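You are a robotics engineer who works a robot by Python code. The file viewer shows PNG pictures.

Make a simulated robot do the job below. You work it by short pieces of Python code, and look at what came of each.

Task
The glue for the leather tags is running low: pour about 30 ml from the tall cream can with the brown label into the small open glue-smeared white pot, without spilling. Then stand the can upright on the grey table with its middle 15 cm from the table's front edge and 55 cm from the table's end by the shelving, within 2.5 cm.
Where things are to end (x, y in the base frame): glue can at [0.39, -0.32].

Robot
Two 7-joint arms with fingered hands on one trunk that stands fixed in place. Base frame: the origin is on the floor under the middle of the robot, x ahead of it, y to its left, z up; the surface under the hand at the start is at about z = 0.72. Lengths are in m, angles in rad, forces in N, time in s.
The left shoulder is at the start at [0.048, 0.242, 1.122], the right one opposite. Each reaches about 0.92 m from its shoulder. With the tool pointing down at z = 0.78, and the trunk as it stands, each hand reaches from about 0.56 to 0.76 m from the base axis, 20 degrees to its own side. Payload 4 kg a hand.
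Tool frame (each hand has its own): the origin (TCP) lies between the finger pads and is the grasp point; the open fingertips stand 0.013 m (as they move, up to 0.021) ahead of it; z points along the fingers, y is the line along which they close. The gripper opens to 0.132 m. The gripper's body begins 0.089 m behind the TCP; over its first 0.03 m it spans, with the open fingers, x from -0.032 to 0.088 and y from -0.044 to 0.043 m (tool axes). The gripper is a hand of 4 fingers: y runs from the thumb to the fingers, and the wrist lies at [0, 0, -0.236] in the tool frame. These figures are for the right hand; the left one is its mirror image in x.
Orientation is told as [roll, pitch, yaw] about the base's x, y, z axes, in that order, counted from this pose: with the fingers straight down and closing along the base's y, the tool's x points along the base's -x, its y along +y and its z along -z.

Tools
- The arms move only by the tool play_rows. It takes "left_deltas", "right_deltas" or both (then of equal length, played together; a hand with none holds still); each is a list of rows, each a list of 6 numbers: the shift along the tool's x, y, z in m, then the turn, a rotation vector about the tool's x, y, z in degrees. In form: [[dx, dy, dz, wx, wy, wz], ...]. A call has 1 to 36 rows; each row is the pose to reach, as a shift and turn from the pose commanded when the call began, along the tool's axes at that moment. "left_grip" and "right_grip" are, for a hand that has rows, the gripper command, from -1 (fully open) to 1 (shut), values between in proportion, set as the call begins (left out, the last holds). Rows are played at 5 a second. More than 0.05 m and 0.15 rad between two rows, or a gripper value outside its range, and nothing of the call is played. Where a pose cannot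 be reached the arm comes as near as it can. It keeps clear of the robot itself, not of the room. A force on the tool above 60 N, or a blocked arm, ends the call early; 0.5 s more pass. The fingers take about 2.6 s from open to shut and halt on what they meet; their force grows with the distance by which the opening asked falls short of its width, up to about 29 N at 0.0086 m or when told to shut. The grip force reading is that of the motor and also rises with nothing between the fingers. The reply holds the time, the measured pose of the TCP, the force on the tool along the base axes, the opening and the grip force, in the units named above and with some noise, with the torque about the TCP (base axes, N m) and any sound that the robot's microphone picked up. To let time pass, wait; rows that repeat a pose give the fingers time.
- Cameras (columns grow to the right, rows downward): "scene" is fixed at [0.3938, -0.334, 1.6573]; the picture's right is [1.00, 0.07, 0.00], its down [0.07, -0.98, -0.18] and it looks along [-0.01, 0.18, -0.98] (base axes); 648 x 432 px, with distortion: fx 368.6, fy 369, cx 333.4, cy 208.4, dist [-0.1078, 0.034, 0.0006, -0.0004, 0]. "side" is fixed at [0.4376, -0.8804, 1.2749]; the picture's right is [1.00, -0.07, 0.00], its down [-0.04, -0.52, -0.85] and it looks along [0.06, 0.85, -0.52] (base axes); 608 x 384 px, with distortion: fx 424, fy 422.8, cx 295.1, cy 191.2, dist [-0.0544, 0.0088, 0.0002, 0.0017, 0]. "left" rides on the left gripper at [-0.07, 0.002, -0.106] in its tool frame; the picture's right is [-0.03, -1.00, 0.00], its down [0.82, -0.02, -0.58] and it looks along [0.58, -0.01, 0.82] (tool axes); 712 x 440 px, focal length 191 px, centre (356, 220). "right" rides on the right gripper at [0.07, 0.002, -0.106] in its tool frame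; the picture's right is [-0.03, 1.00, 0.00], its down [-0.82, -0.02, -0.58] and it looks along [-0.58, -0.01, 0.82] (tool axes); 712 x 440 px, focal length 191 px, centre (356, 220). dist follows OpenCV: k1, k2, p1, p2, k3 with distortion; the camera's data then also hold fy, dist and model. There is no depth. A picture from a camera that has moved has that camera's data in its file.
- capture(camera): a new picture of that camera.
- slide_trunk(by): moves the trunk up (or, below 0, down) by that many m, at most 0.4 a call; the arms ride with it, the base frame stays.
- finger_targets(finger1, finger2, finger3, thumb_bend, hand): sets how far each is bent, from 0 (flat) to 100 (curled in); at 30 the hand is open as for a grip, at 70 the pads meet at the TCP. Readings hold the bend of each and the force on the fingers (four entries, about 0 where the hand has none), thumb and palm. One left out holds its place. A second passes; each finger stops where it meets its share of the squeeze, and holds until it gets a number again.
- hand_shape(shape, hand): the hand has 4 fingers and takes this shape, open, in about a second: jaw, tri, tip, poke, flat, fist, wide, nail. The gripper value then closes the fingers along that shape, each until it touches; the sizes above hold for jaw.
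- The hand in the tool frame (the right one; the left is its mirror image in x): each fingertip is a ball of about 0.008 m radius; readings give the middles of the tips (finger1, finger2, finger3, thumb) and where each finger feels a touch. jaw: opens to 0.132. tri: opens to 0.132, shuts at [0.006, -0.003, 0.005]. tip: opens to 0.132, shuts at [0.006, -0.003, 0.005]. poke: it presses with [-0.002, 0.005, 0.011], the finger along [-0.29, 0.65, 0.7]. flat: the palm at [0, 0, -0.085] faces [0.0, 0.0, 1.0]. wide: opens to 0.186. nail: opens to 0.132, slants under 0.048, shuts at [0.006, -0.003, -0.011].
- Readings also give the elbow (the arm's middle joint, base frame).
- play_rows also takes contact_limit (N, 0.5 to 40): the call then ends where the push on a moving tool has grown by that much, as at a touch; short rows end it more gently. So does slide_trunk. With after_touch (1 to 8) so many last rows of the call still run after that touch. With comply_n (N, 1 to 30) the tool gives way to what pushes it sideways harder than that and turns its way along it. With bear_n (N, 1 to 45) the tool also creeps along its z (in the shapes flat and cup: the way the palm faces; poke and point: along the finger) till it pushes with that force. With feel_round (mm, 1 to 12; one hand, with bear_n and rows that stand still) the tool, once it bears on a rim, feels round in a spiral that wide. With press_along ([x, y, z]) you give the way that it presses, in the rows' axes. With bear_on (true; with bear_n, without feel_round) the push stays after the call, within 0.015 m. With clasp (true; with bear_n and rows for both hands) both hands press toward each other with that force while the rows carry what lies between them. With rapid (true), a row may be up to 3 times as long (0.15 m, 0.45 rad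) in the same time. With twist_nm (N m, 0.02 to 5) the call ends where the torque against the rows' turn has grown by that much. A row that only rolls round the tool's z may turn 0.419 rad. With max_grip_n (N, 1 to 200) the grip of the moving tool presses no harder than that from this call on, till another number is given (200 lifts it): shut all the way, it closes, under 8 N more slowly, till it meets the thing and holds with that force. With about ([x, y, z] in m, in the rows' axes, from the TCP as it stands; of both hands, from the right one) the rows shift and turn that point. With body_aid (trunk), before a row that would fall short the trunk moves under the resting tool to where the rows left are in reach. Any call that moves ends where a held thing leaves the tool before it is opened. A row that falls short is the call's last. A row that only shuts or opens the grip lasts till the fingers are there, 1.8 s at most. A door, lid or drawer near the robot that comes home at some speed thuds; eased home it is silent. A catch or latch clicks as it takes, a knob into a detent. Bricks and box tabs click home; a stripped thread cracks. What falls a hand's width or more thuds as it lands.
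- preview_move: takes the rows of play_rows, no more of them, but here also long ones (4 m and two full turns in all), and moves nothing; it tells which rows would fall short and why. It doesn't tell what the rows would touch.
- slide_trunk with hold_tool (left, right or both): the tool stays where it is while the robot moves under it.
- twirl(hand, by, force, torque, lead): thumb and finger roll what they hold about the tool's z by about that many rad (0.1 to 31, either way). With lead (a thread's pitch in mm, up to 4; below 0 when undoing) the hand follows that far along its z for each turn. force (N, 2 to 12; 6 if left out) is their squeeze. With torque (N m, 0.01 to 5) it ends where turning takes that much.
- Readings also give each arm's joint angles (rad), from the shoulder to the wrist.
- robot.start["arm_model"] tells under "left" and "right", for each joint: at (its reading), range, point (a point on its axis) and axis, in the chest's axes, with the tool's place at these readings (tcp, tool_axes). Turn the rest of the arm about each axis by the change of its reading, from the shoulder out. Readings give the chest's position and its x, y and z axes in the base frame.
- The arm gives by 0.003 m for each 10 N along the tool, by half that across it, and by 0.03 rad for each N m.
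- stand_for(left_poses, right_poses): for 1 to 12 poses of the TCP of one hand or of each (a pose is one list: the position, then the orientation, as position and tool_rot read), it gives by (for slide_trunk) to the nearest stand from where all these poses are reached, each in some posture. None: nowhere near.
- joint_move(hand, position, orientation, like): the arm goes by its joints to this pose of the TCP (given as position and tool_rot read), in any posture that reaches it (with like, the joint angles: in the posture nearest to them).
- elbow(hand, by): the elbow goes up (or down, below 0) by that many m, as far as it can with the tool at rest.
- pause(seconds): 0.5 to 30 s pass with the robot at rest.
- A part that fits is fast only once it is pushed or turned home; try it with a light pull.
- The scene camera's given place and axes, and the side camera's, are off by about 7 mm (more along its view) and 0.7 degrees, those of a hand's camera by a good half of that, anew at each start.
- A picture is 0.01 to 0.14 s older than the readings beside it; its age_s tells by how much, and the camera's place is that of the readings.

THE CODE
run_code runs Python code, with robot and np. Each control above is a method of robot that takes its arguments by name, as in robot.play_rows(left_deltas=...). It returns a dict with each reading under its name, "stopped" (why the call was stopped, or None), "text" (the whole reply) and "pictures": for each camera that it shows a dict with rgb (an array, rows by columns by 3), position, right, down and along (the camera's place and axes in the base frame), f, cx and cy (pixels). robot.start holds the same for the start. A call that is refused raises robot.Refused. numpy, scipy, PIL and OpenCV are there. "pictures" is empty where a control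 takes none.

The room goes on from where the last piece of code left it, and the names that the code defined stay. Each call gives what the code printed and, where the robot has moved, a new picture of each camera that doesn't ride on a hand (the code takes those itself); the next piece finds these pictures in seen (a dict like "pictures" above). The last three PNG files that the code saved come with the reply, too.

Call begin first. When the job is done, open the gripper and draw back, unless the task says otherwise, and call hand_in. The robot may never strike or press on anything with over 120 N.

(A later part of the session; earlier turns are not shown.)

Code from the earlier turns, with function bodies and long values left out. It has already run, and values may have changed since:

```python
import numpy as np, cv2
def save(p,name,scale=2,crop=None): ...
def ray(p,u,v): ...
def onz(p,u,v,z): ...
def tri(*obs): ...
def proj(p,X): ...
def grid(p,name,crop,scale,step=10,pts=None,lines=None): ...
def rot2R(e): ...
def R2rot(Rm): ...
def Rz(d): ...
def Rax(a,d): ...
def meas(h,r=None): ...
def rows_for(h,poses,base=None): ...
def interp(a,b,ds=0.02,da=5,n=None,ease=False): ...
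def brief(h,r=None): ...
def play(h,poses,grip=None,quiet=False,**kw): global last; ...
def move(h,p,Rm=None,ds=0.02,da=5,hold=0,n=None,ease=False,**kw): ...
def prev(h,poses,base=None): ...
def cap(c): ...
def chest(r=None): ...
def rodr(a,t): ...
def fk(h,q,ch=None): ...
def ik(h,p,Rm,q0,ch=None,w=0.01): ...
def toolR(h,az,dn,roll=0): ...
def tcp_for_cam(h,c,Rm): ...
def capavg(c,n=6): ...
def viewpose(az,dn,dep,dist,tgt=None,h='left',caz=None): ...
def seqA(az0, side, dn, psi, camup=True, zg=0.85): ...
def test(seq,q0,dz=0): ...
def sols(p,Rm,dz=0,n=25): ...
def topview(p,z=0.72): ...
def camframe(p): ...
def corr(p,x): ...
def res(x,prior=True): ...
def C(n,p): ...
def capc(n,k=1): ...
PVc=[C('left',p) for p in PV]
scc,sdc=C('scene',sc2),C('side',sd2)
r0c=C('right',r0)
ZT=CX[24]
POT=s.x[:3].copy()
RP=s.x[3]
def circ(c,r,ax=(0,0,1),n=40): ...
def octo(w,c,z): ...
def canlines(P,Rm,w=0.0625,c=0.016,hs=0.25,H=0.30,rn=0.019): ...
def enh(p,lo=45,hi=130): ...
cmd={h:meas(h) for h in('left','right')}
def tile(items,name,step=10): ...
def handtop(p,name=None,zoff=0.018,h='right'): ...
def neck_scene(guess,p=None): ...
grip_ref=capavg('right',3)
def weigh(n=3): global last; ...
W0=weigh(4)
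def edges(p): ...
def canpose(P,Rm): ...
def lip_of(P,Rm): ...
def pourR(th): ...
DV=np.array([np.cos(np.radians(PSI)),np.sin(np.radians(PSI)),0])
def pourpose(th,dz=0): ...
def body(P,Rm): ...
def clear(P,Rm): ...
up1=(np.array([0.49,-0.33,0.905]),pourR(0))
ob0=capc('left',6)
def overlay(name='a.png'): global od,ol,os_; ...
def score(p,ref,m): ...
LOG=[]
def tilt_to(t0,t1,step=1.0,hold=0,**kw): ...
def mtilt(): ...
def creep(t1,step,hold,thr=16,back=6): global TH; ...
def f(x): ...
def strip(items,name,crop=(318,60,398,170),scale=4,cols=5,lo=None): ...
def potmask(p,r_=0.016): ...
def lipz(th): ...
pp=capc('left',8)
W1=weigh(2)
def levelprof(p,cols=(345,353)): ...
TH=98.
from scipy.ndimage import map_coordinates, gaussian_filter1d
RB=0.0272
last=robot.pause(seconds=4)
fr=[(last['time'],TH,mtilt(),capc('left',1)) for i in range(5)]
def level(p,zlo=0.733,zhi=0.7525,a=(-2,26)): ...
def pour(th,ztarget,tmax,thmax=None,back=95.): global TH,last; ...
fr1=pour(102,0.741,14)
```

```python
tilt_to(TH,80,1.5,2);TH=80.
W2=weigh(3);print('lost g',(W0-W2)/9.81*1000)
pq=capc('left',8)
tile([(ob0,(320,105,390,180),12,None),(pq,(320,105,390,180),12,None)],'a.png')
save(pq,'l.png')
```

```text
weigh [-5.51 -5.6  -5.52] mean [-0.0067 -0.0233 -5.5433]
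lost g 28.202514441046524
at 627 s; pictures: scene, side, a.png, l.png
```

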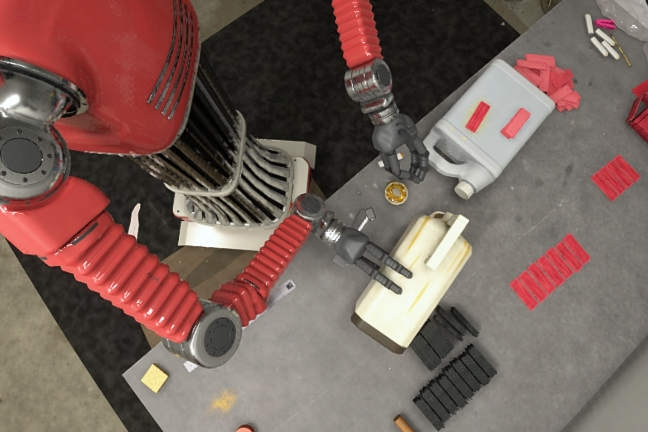

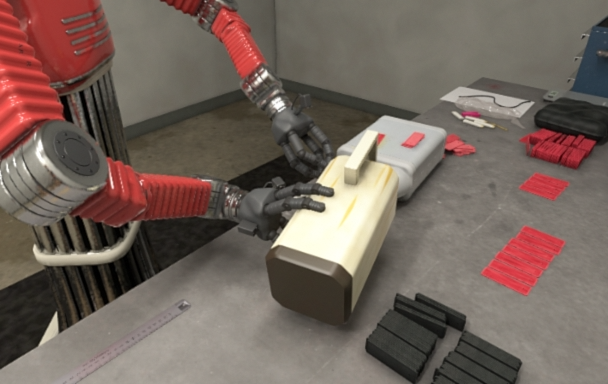

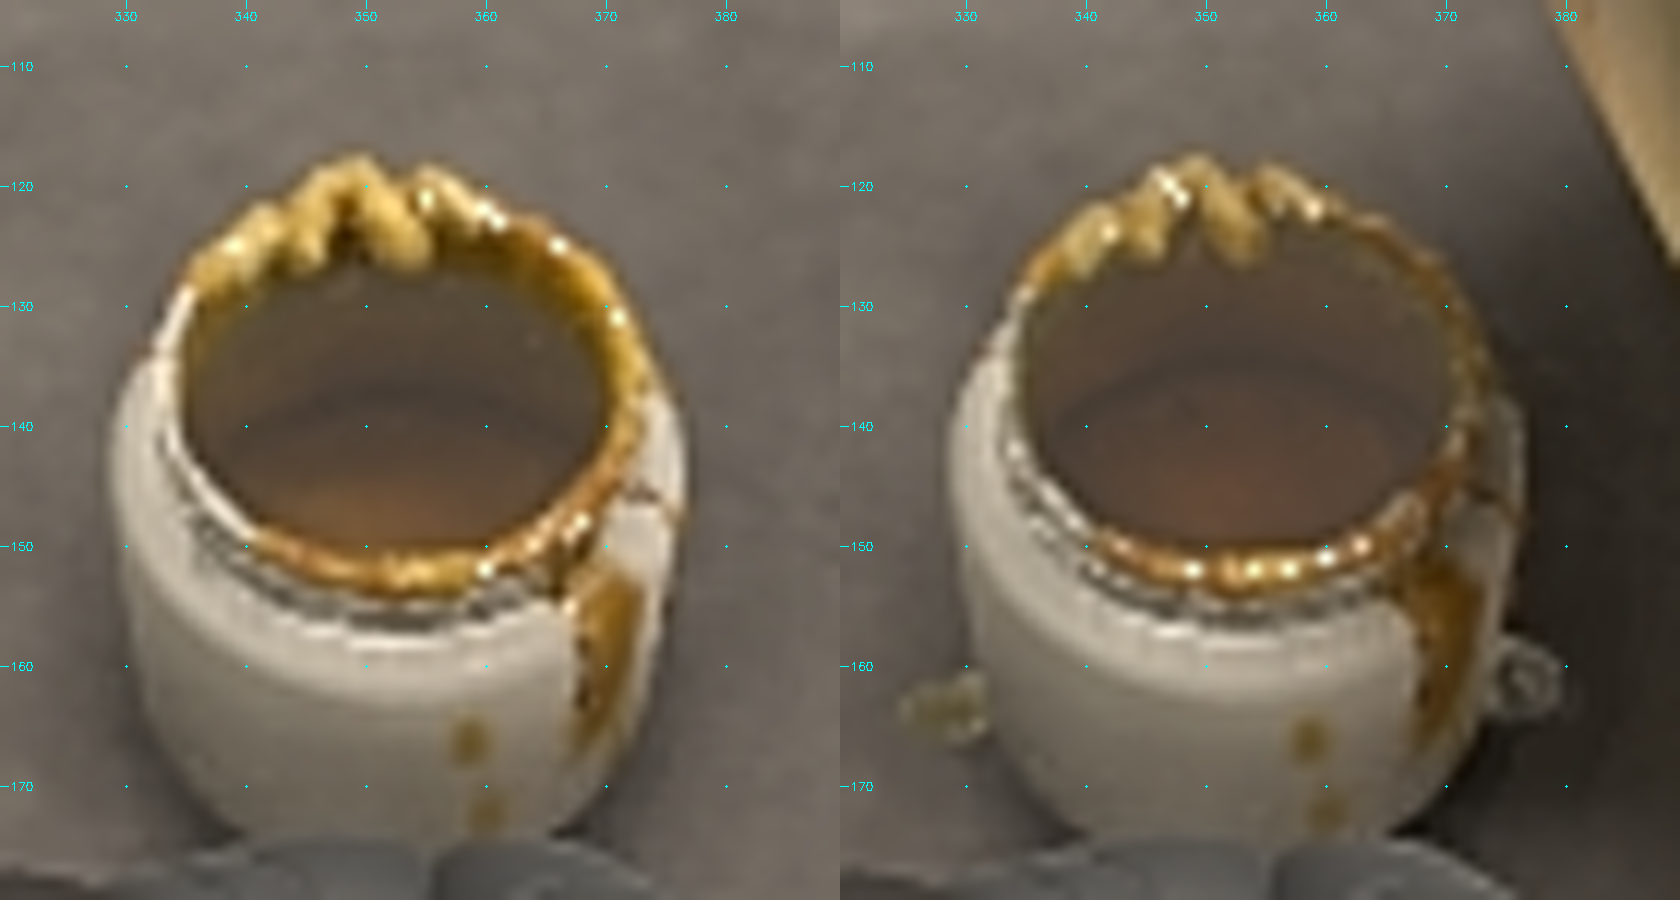

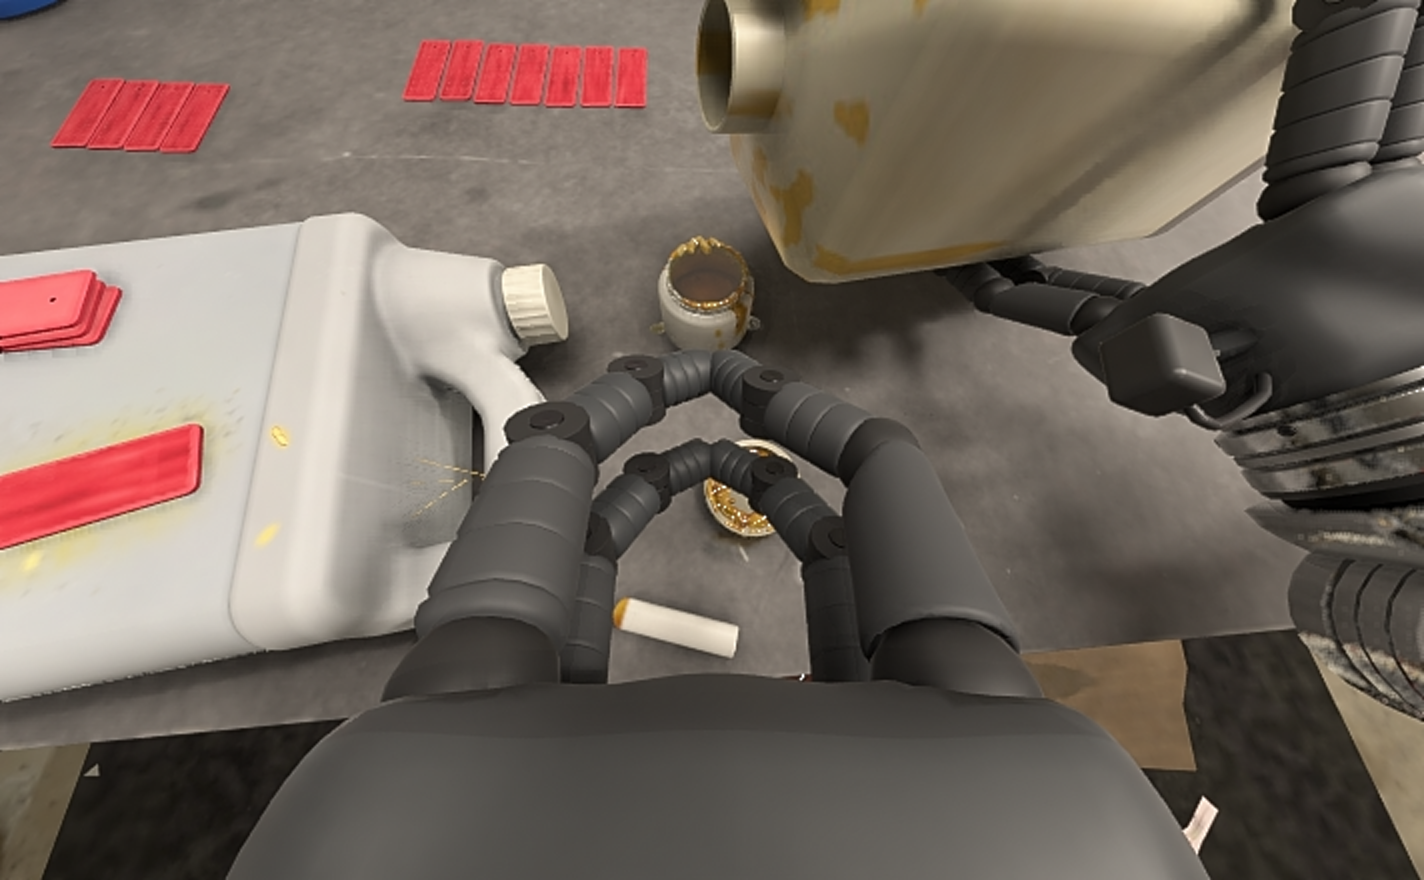

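```python
play('right',[pourpose(t) for t in np.arange(78.5,39,-1.5)]+[pourpose(40)]*5)
up2=(np.array([0.46,-0.36,0.905]),pourR(0))
play('right',interp(cmd['right'],up1,0.006,2)+interp(up1,up2,0.005,2)+[up2]*3)
PW=[capc('left',6)]
for v in (viewpose(-30,45,45,.21),viewpose(-30,55,58,.18),viewpose(-30,65,72,.18)):
    move('left',*v,ds=0.01,da=3,hold=4);PW.append(capc('left',6))
def potcrop(p,w=48,up=42,dn=62,s=5):
    u,v=proj(p,POT)[0].astype(int);return (p,(u-w,max(v-up,0),u+w,v+dn),s,None)
tile([potcrop(p,s=6) for p in PW[1:]],'a.png')
tile([potcrop(p,s=6) for p in (PVc[5],PVc[4],PVc[3])],'b.png')
s_=capc('scene',5);d_=capc('side',5)
tile([(s_,(410,195,470,255),12,None),(d_,(335,195,400,260),12,None)],'c.png')
```

```text
right t 633.0 p [ 0.5542 -0.2724  0.9022] err [-0.0025 -0.0008 -0.0006] aerr [-0.09  0.38  0.08] F [0.6, 0.1, -5.8] [-0.21, -0.17, -5.78] T [0.23, 0.01, -0.01] gap 0.1232 stop None
   q [0.557, 0.618, -1.325, 1.682, 2.281, 1.604, -0.41] elbow [0.1906, -0.4215, 1.0123]
right t 639.5 p [ 0.4579 -0.3599  0.9043] err [-0.0021  0.0001 -0.0007] aerr [-0.1   0.38  0.3 ] F [0.2, -0.5, -5.3] [-0.16, -0.1, -5.56] T [0.1, 0.1, -0.04] gap 0.1233 stop None
   q [0.293, 0.908, -1.218, 1.944, 2.169, 1.604, 0.374] elbow [0.1026, -0.5031, 1.0453]
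left t 641.0 p [ 0.5469 -0.1023  0.8147] err [0.0145 0.0189 0.0217] aerr [ -2.72  -1.99 -10.58] F [0.2, -0.2, -0.7] None T [0.0, 0.01, 0.02] gap 0.0 stop None
   q [0.789, 0.244, -1.374, 1.475, -2.861, 0.756, -0.836] elbow [0.2732, 0.2974, 1.0253]
left t 643.3 p [ 0.5707 -0.1229  0.8178] err [0.0113 0.0139 0.0232] aerr [ -2.88  -2.2  -10.41] F [0.3, 0.2, -0.1] [0.29, 0.14, -0.15] T [0.0, -0.01, -0.01] gap 0.0 stop None
   q [0.925, 0.117, -1.407, 1.293, -2.587, 0.867, -0.962] elbow [0.3068, 0.2559, 1.0569]
left t 645.5 p [ 0.5814 -0.1324  0.8385] err [0.0067 0.0132 0.024 ] aerr [ -2.87  -1.96 -10.43] F [0.5, 0.1, 0.3] [-0.02, -0.08, -0.29] T [-0.01, 0.03, 0.03] gap 0.0 stop None
   q [1.038, 0.002, -1.396, 1.127, -2.347, 1.021, -1.105] elbow [0.3279, 0.2138, 1.0927]
at 646 s; pictures: scene, side, a.png, b.png, c.png
```

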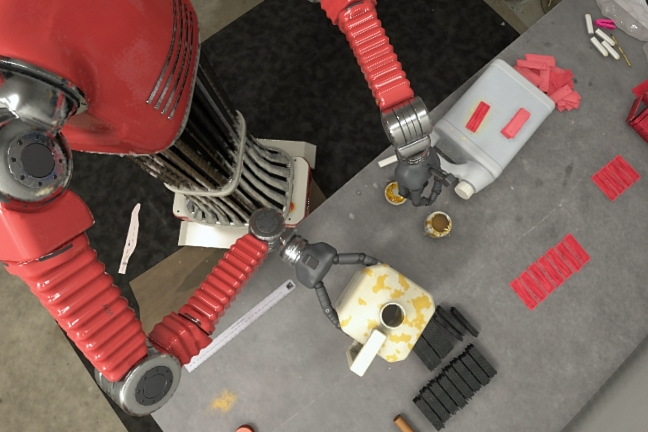

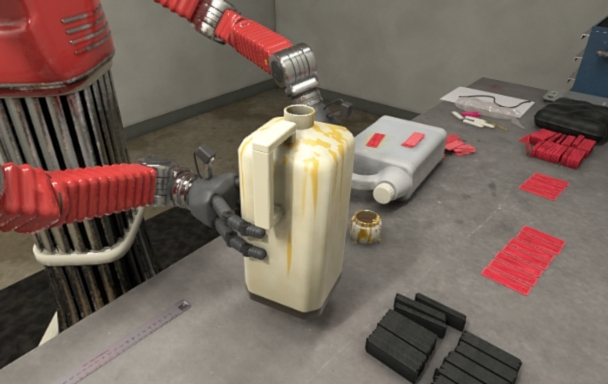

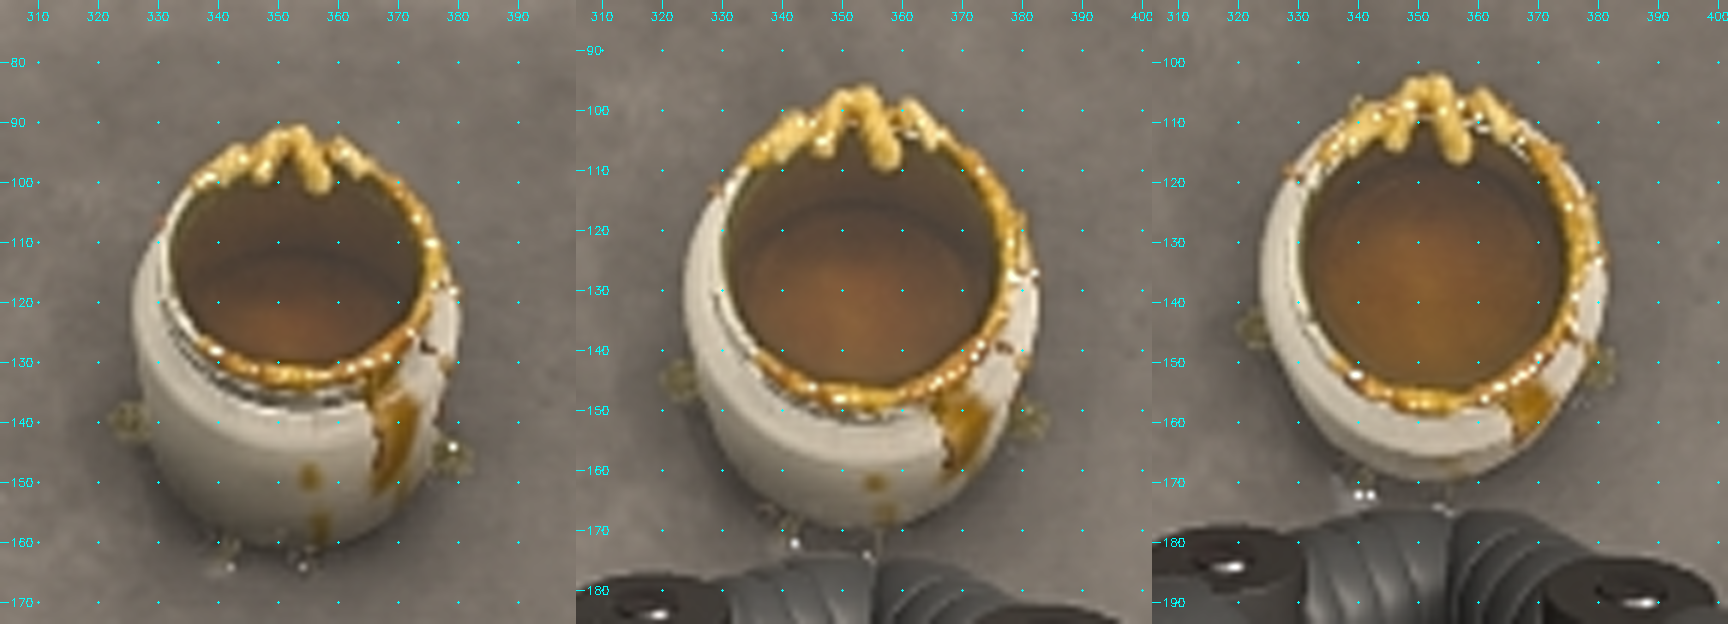

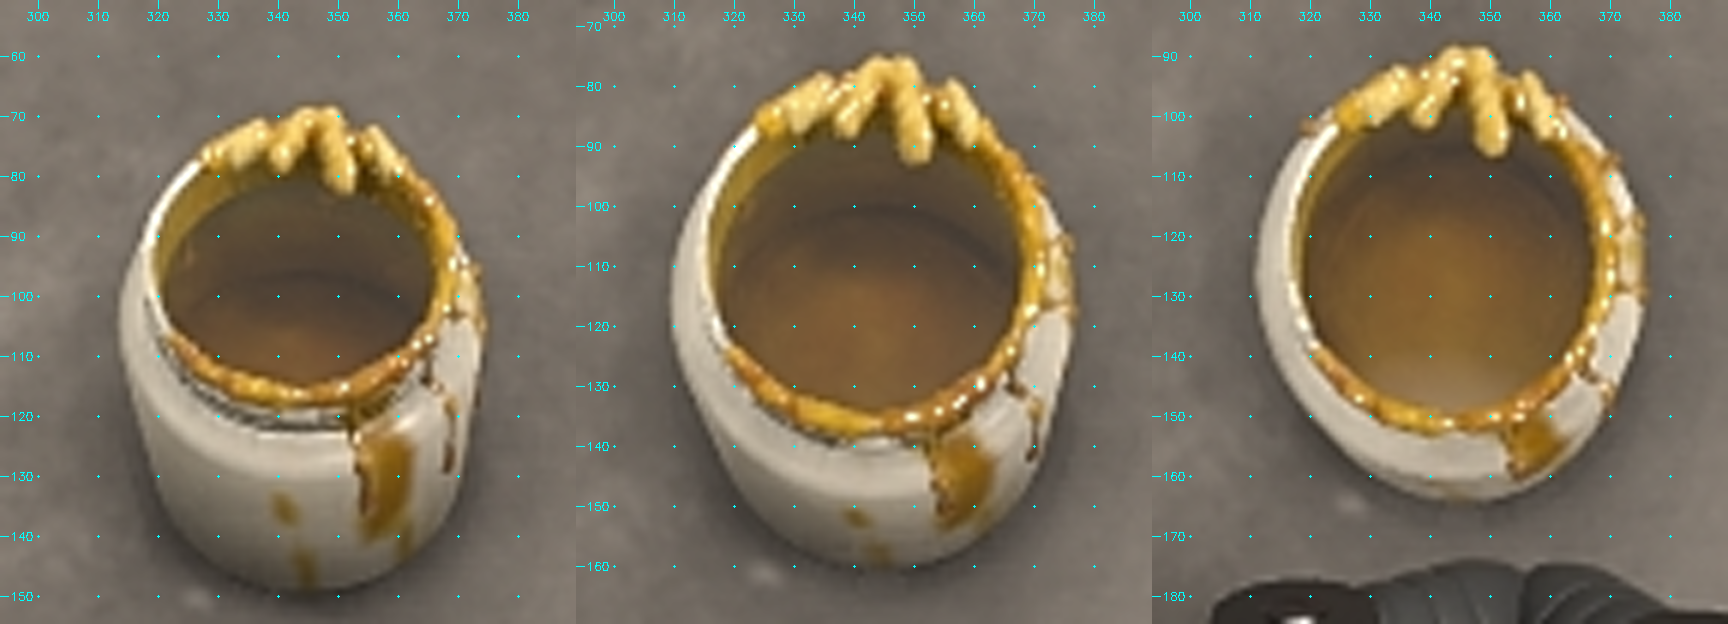

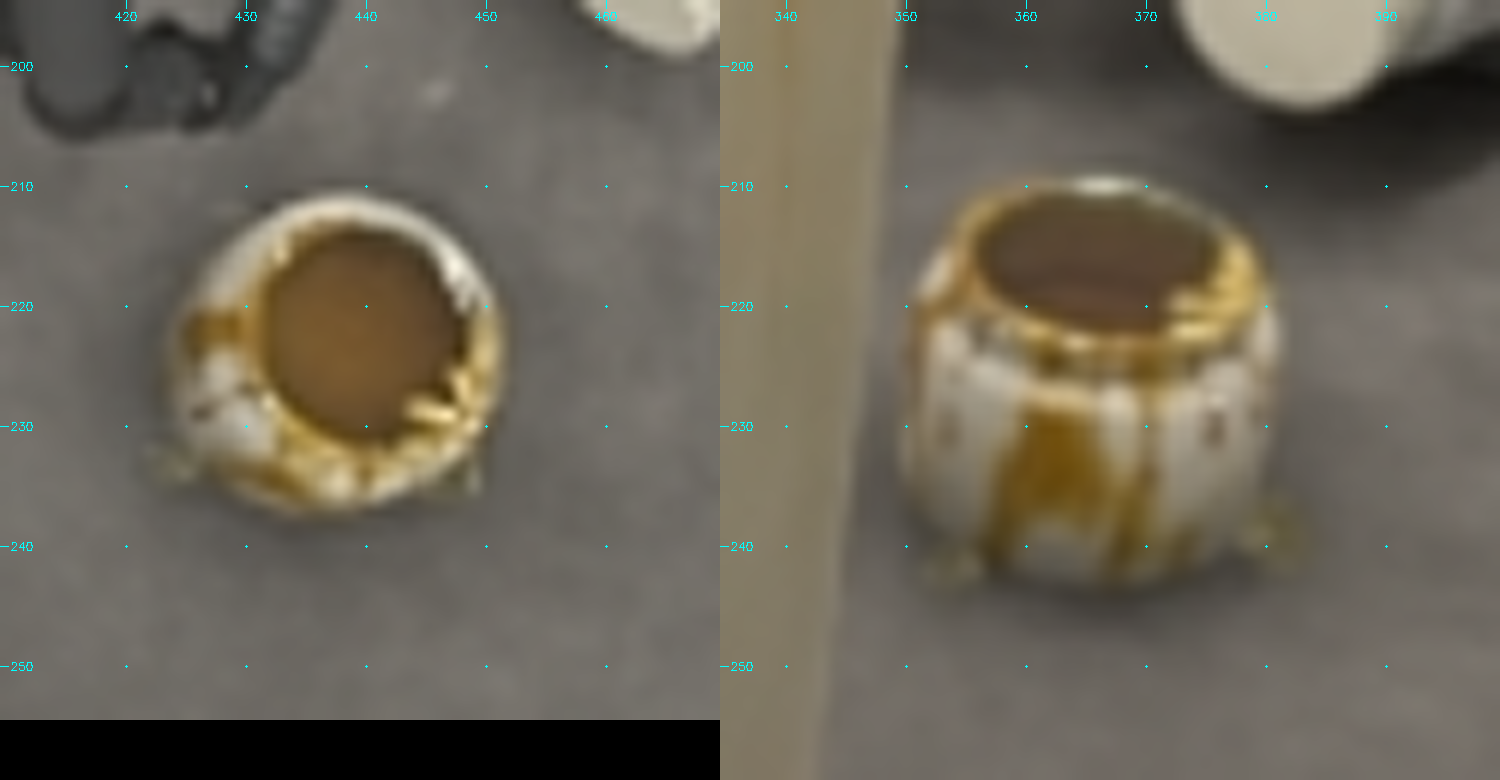

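```python
cmd['left']=meas('left')
move('left',cmd['left'][0]+[-0.02,0.03,0.10],ds=0.01,hold=1)
move('left',[0.46,0.06,1.0],toolR('left',-60,50),ds=0.015,da=3,hold=3)
W3=weigh(4);Wb=(4*W0+2*W1)/6;Wa=(3*W2+4*W3)/7;print('before',Wb,'after',Wa,'lost g',(Wb-Wa)/9.81*1000)
# table edges
g=cv2.cvtColor(scc['rgb'],cv2.COLOR_RGB2GRAY).astype(float)
def edgepts(p,a,b,n=12,w=5):
    g=cv2.cvtColor(p['rgb'],cv2.COLOR_RGB2GRAY).astype(float);out=[]
    for t in np.linspace(0,1,n):
        X=np.array(a)*(1-t)+np.array(b)*t;q=proj(p,X)[0];d=proj(p,X+(np.array(b)-a)*.01)[0]-q;nn=np.array([-d[1],d[0]])/np.linalg.norm(d)
        s=np.arange(-w,w+.01,.25);v=map_coordinates(g,[q[1]+s*nn[1],q[0]+s*nn[0]],order=1);k=np.argmax(abs(gaussian_filter1d(v,2,order=1)))
        out.append(onz(p,*(q+s[k]*nn),ZT))
    return np.array(out)
c_=onz(scc,122,374,ZT);e_=onz(scc,322,206,ZT);f_=onz(scc,158,428,ZT);print(c_,e_,f_)
E=edgepts(scc,c_+(e_-c_)*.1,c_+(e_-c_)*1.15,20)
k=np.polyfit(E[:,0],E[:,1],1);print('front',k,np.round(E[:,1]-np.polyval(k,E[:,0]),4))
F=edgepts(scc,c_+(f_-c_)*.1,f_,8);print(F)
t=np.array([1,k[0]]);t/=np.linalg.norm(t);nrm=np.array([t[1],-t[0]])
s_end=np.median(F[:,:2]@t);s_fr=np.median(E[:,:2]@nrm)
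print('end check',np.round(F[:,:2]@t-s_end,4),onz(r0c,57/2,20/2,ZT)[:2]@t-s_end)
TG=t*(s_end+0.55)+nrm*(s_fr+0.15);print('target',TG)
```

```text
left t 648.4 p [ 0.5614 -0.1039  0.9386] err [ 0.     -0.0015  0.0001] aerr [-0.07 -0.09  0.  ] F [-0.3, -0.4, 0.1] None T [-0.02, 0.01, 0.0] gap 0.0 stop None
   q [1.147, 0.15, -1.342, 1.477, -2.281, 1.243, -0.993] elbow [0.3463, 0.2659, 1.1261]
left t 652.2 p [0.4605 0.0599 1.0006] err [ 0.0005 -0.0001  0.0006] aerr [ 0.3  -0.28  0.11] F [-0.2, -0.1, 0.6] [-0.08, 0.5, 0.07] T [-0.01, 0.0, -0.01] gap 0.0 stop None
   q [1.065, 0.827, -1.25, 2.171, -2.084, 1.025, -1.319] elbow [0.258, 0.4849, 1.1482]
weigh [-5.57 -5.56 -5.56 -5.51] mean [-0.02 -0.02 -5.55]
before 5.81 after 5.547142857142857 lost g 26.79481578564143
[-0.1045 -0.5978  0.7208] [ 0.3536 -0.1502  0.7208] [ 0.0004 -0.7132  0.7208]
front [ 0.9981 -0.4935] [ 0.0008  0.0002 -0.0003  0.0001 -0.0005  0.0007 -0.0007  0.0006 -0.0008
 -0.0014 -0.0001 -0.0006 -0.0011 -0.0017  0.0068 -0.0009 -0.0005 -0.0001
 -0.0005 -0.0001]
[[-0.095  -0.6101  0.7208]
 [-0.0805 -0.6242  0.7208]
 [-0.0665 -0.6387  0.7208]
 [-0.0526 -0.6531  0.7208]
 [-0.0381 -0.6672  0.7208]
 [-0.0242 -0.6817  0.7208]
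 [-0.0103 -0.6961  0.7208]
 [ 0.0042 -0.7102  0.7208]]
end check [ 0.0002  0.0005  0.0002 -0.0001  0.0001 -0.0002 -0.0006 -0.0003] 0.002368172880948205
target [ 0.3894 -0.3172]
at 773 s; pictures: scene, side
```

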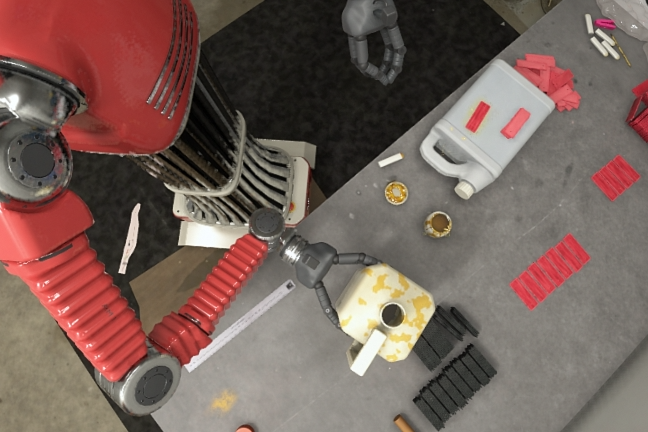

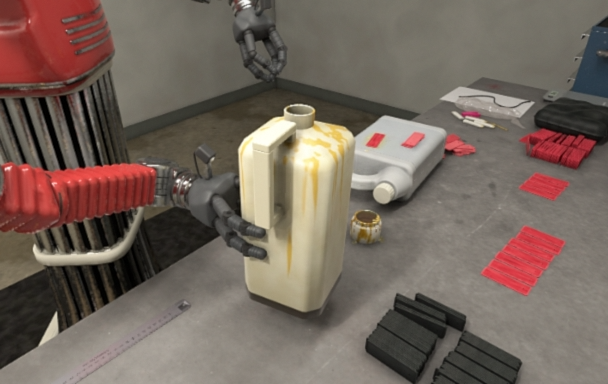

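```python
TG=np.array([0.39,-0.319]);Rp=toolR('right',10,0)
Pp=np.r_[TG,0.848]-0.0275*Rp[:,2]+np.array([0.002,0,0])
print('ruler tip',onz(scc,296,285,ZT),onz(scc,291,279,ZT))
prev('right',[(Pp+[0,0,.05],Rp),(Pp,Rp),(Pp-0.075*Rp[:,2],Rp),(Pp-0.085*Rp[:,2]+[0,-0.15,0.1],Rp)])
play('right',interp(cmd['right'],(Pp+[0,0,.05],Rp),n=30,ease=True))
move('right',Pp+[0,0,.02],Rp,ds=0.004,hold=4)
P,Rm=meas('right');B,Rc=canpose(P,Rm);print('base',B)
ls=canlines(B,Rc,c=0.017,hs=0.253,H=0.299)
s_=capc('scene',3);d_=capc('side',3);r_=capc('right',3);print(edges(r_),edges(grip_ref))
tile([(s_,(275,225,385,345),6,ls),(d_,(165,100,300,335),4,ls),(r_,(200,150,520,380),2,None)],'a.png',0)
```

```text
ruler tip [ 0.3044 -0.3496  0.7208] [ 0.291  -0.3361  0.7208]
every row is in reach
right fingertips at the last pose, as now bent (base frame): [[0.297, -0.555, 0.966], [0.297, -0.555, 0.93], [0.273, -0.422, 0.93], [0.273, -0.421, 0.967]]
right t 778.9 p [ 0.3623 -0.3251  0.8978] err [-0.0026 -0.0013 -0.0002] aerr [-0.04  0.27  0.  ] F [0.8, 0.3, -6.0] None T [-0.03, 0.12, -0.02] gap 0.1233 stop None
   q [0.188, 1.271, -1.454, 2.021, 1.604, 1.227, 0.843] elbow [0.054, -0.572, 1.1442]
right t 781.7 p [ 0.3627 -0.3239  0.8682] err [-0.0022 -0.0001  0.0002] aerr [-0.03  0.33 -0.05] F [0.3, 0.2, -5.8] [0.08, -0.2, -5.7] T [-0.02, 0.15, -0.04] gap 0.1233 stop None
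   q [0.176, 1.203, -1.456, 1.92, 1.576, 1.236, 0.88] elbow [0.0541, -0.5592, 1.1195]
base [ 0.3903 -0.3192  0.7378]
[118 119 120 122 124 125 126 128 129 130 131 133 135 134  81  85  87  93
  92 103 104 106 101  45] [119 120 119 119 119 119 119 119 120 122  86  79  84  84  88  84  82  79
  65  55  59  59  63  63]
at 782 s; pictures: scene, side, a.png
```

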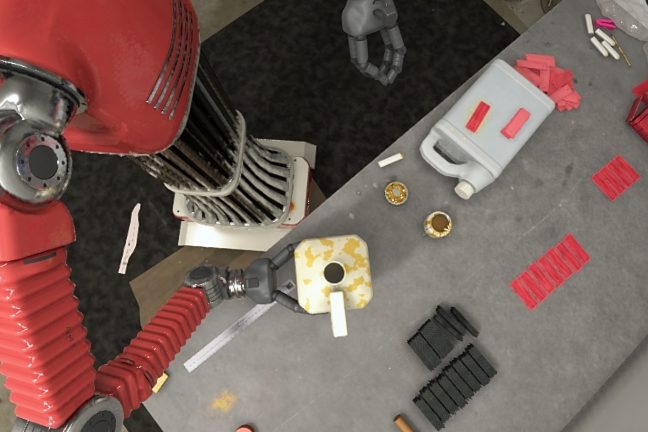

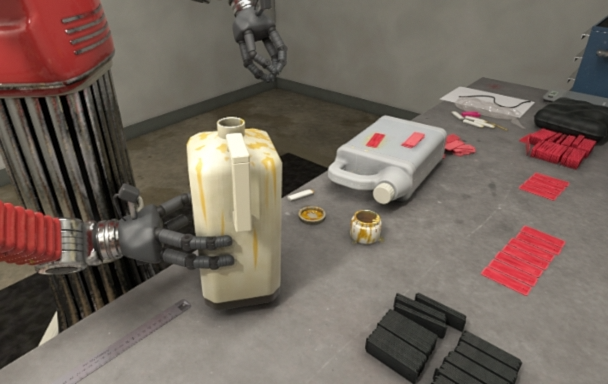

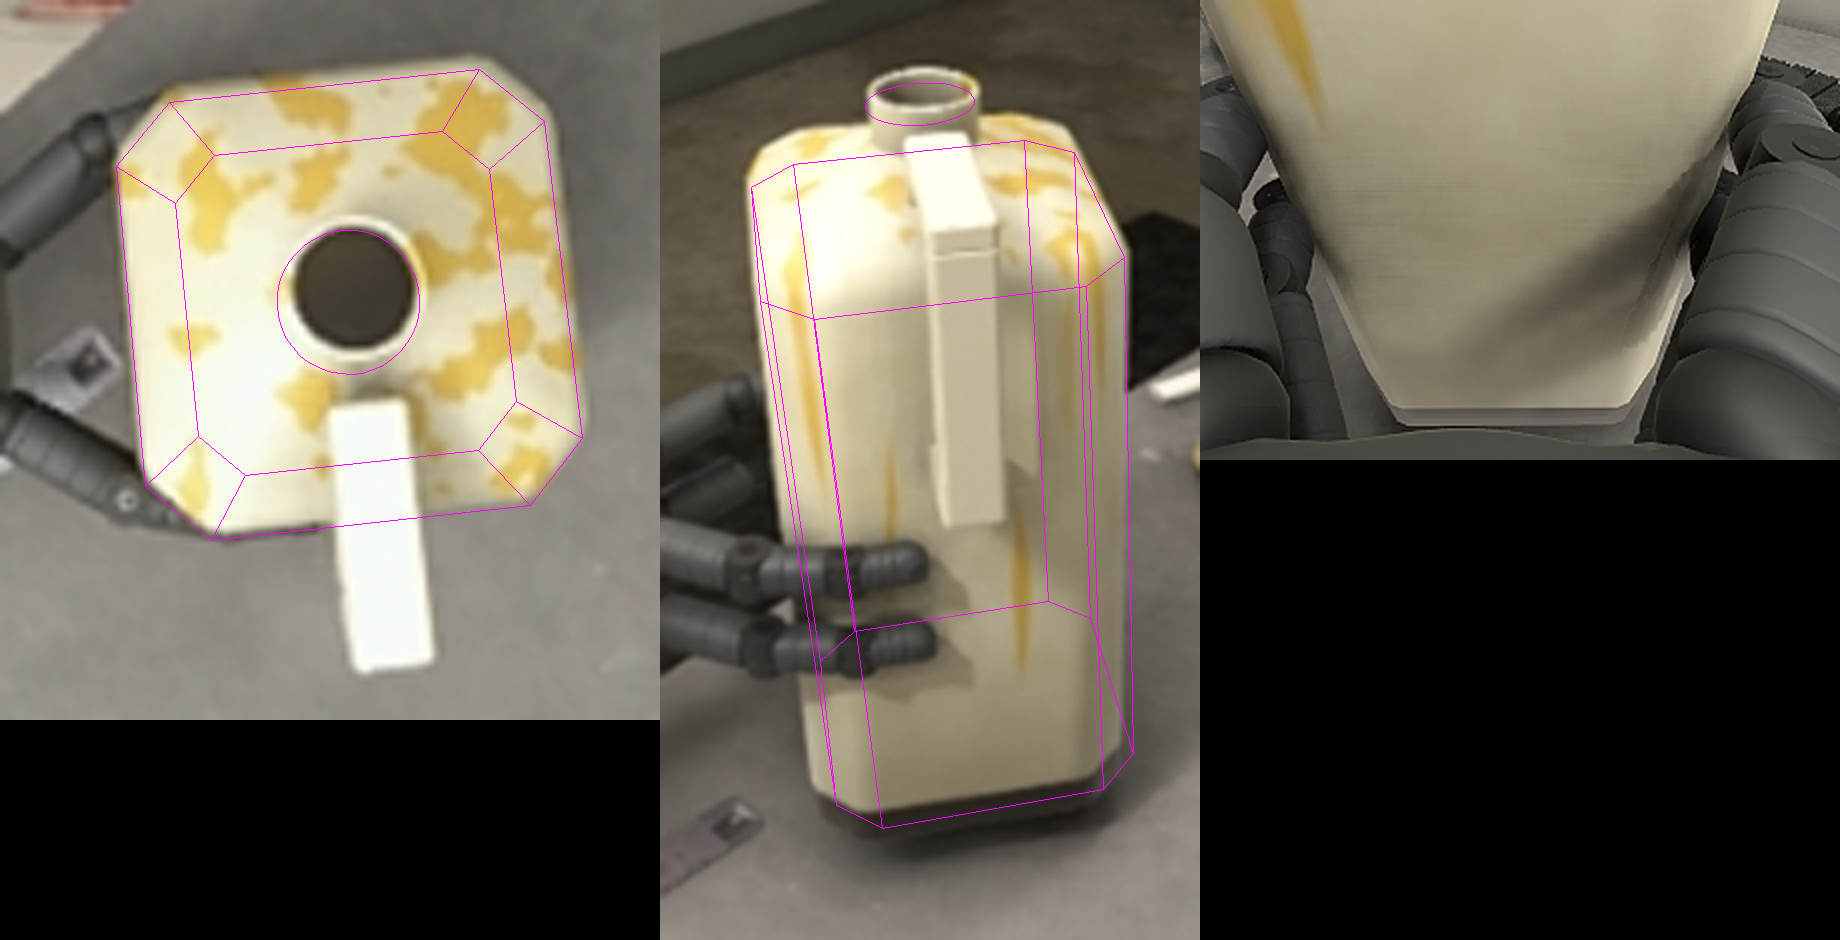

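```python
Rp2=toolR('right',10,-1.5);Pp2=Pp+[0.003,-0.001,0]
move('right',Pp2+[0,0,.012],Rp2,ds=0.003,hold=3)
for i in range(16):
    move('right',cmd['right'][0]-[0,0,0.0012],Rp2,hold=4,quiet=True)
    f=last['right_mean force'];print(last['right_position'],f,last['right_ft_torque'])
    if f[2]>-0.8 or last['stopped']: break
last=robot.pause(seconds=2);brief('right')
```

```text
right t 783.0 p [ 0.3652 -0.325   0.8603] err [-0.0027 -0.0002  0.0003] aerr [-0.31  0.4  -0.11] F [0.3, -0.2, -6.1] [-0.12, -0.01, -5.69] T [-0.01, 0.13, 0.03] gap 0.1233 stop None
   q [0.209, 1.171, -1.496, 1.864, 1.56, 1.265, 0.902] elbow [0.056, -0.5558, 1.1102]
[0.367, -0.3251, 0.8592] [-0.24, 0.01, -5.44] [0.0, 0.17, -0.02]
[0.3641, -0.3242, 0.8582] [0.17, -0.16, -5.74] [-0.01, 0.14, 0.02]
[0.3664, -0.3247, 0.8571] [0.06, 0.17, -5.44] [0.03, 0.14, 0.01]
[0.3656, -0.3253, 0.856] [0.11, -0.06, -5.74] [0.01, 0.15, 0.02]
[0.364, -0.3253, 0.8553] [-0.09, -0.13, -5.58] [0.02, 0.15, -0.01]
[0.3655, -0.3257, 0.8531] [0.19, 0.49, -5.67] [-0.03, 0.16, 0.05]
[0.3647, -0.3241, 0.8528] [-0.08, -0.03, -5.42] [0.0, 0.16, 0.02]
[0.3654, -0.3243, 0.8503] [-0.27, -0.24, -5.68] [0.0, 0.12, 0.02]
[0.3642, -0.3245, 0.8496] [-0.13, 0.04, -5.71] [-0.01, 0.14, -0.02]
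[0.3655, -0.3259, 0.849] [0.21, 0.01, -5.64] [-0.03, 0.08, -0.02]
[0.3656, -0.3256, 0.8486] [-0.04, 0.36, -4.82] [-0.01, 0.08, 0.0]
[0.3662, -0.3257, 0.8472] [-0.32, -0.87, -0.65] [-0.13, 0.04, 0.0]
right t 800.7 p [ 0.3662 -0.3257  0.8472] err [-0.0017 -0.0009  0.0016] aerr [-0.06  0.07 -0.17] F [0.0, -1.2, 0.7] [-0.12, -1.06, 0.88] T [-0.12, 0.04, -0.04] gap 0.1233 stop None
   q [0.202, 1.136, -1.494, 1.808, 1.543, 1.274, 0.93] elbow [0.059, -0.5536, 1.1033]
at 801 s; pictures: scene, side
```

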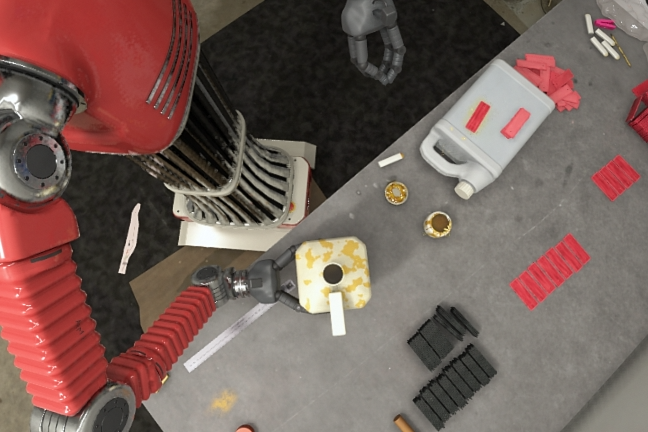

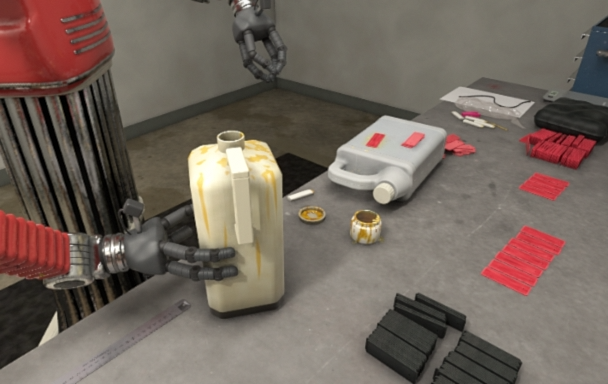

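```python
play('right',[cmd['right']]*8,grip=-0.45)
play('right',[cmd['right']]*7,grip=-1)
print(last['right_finger forces'],neck_scene(TG))
move('right',cmd['right'][0]-0.08*Rp[:,2]+[0,0,0.005],Rp,ds=0.006,hold=2)
print(last['right_finger forces'],neck_scene(TG))
```

```text
right t 804.0 p [ 0.3663 -0.3257  0.8469] err [-0.0016 -0.0009  0.0013] aerr [-0.13  0.12 -0.11] F [0.5, -0.5, -0.5] [-0.01, -0.02, -0.16] T [0.01, 0.01, -0.04] gap 0.1329 stop None
   q [0.202, 1.136, -1.494, 1.808, 1.545, 1.272, 0.929] elbow [0.059, -0.5536, 1.1033]
right t 806.6 p [ 0.3663 -0.3257  0.8469] err [-0.0016 -0.0009  0.0013] aerr [-0.13  0.12 -0.11] F [0.3, -0.3, -0.1] [0.11, -0.06, -0.16] T [-0.01, 0.02, 0.01] gap 0.1854 stop None
   q [0.202, 1.136, -1.494, 1.808, 1.545, 1.272, 0.929] elbow [0.059, -0.5536, 1.1033]
[0.0, 0.1, 0.0, 0.0, 0.0, 0.0] (array([ 0.3919, -0.317 ,  1.0195]), np.int32(310))
right t 810.0 p [ 0.2864 -0.3391  0.8508] err [-0.0027 -0.0004  0.0002] aerr [-0.16  0.48 -0.11] F [0.5, 0.2, 0.0] [-0.17, 0.31, 0.17] T [0.0, -0.01, -0.01] gap 0.1854 stop None
   q [0.063, 1.213, -1.538, 1.878, 1.47, 1.401, 0.925] elbow [0.0319, -0.5633, 1.1224]
[0.0, 0.0, 0.0, 0.0, 0.0, 0.0] (array([ 0.3919, -0.317 ,  1.0195]), np.int32(310))
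at 810 s; pictures: scene, side
```

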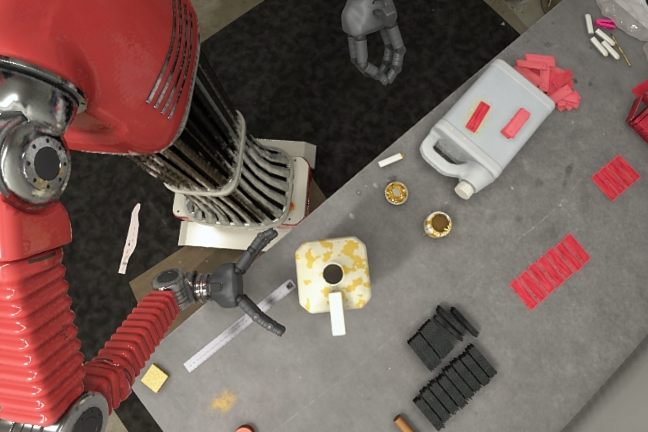

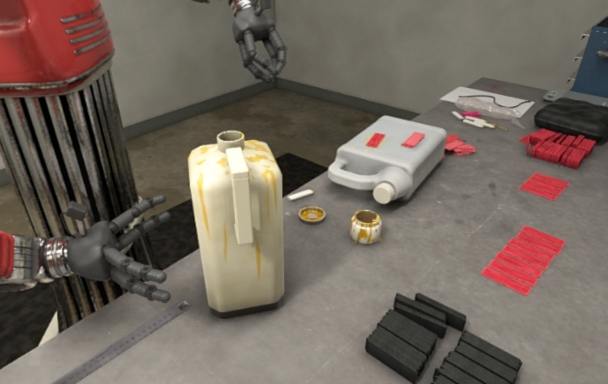

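```python
tgt=(np.array([0.26,-0.54,0.97]),Rp)
mid=(np.array([0.275,-0.43,0.89]),Rp)
prev('right',[mid,tgt])
move('right',*mid,ds=0.01);move('right',*tgt,ds=0.012,hold=2)
play('left',[cmd['left']]*14,grip=-1)
last=robot.pause(seconds=5)
s_=capc('scene',6);d_=capc('side',6);n,_=neck_scene(TG,s_)
print('can',n,'from front',n[:2]@nrm-s_fr,'from end',n[:2]@t-s_end)
ls=canlines(np.r_[n[:2],ZT],Rz(10),c=0.017,hs=0.253,H=0.299)
tile([(scc,(100,0,648,432),1.6,None),(s_,(100,0,648,432),1.6,None)],'a.png',0)
tile([(d_,(165,110,300,335),4,ls),(d_,(335,190,400,260),10,[circ(POT,RP)]),(s_,(410,195,470,255),10,[circ(POT,RP)])],'b.png',0)
```

```text
every row is in reach
right fingertips at the last pose, as now bent (base frame): [[0.265, -0.643, 0.988], [0.265, -0.643, 0.952], [0.229, -0.442, 0.953], [0.227, -0.443, 0.99]]
right t 812.7 p [ 0.2739 -0.4305  0.8903] err [-0.0011 -0.0005  0.0003] aerr [-0.16  0.48  0.  ] F [0.9, -0.3, -0.3] None T [-0.02, 0.01, 0.02] gap 0.1854 stop None
   q [0.026, 1.431, -1.532, 1.869, 1.426, 1.457, 1.15] elbow [0.027, -0.5873, 1.1951]
right t 815.5 p [ 0.2583 -0.5411  0.9711] err [-0.0017 -0.0011  0.0011] aerr [-0.17  0.54 -0.17] F [0.0, 0.0, 0.9] [-0.1, 0.05, -0.28] T [0.03, 0.0, -0.01] gap 0.1854 stop None
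   q [-0.01, 1.709, -1.543, 1.833, 1.403, 1.553, 1.454] elbow [0.0289, -0.5974, 1.2916]
left t 819.5 p [0.4605 0.0598 0.9996] err [ 0.0005 -0.0002 -0.0004] aerr [ 0.23 -0.27  0.02] F [0.1, 0.1, -0.3] [-0.11, 0.13, 0.0] T [-0.02, 0.02, -0.01] gap 0.1309 stop None
   q [1.063, 0.827, -1.25, 2.171, -2.086, 1.025, -1.319] elbow [0.2579, 0.4831, 1.1511]
can [ 0.3919 -0.317   1.0195] from front 0.15166399769358796 from end 0.5519134380352001
at 825 s; pictures: scene, side, a.png, b.png
```

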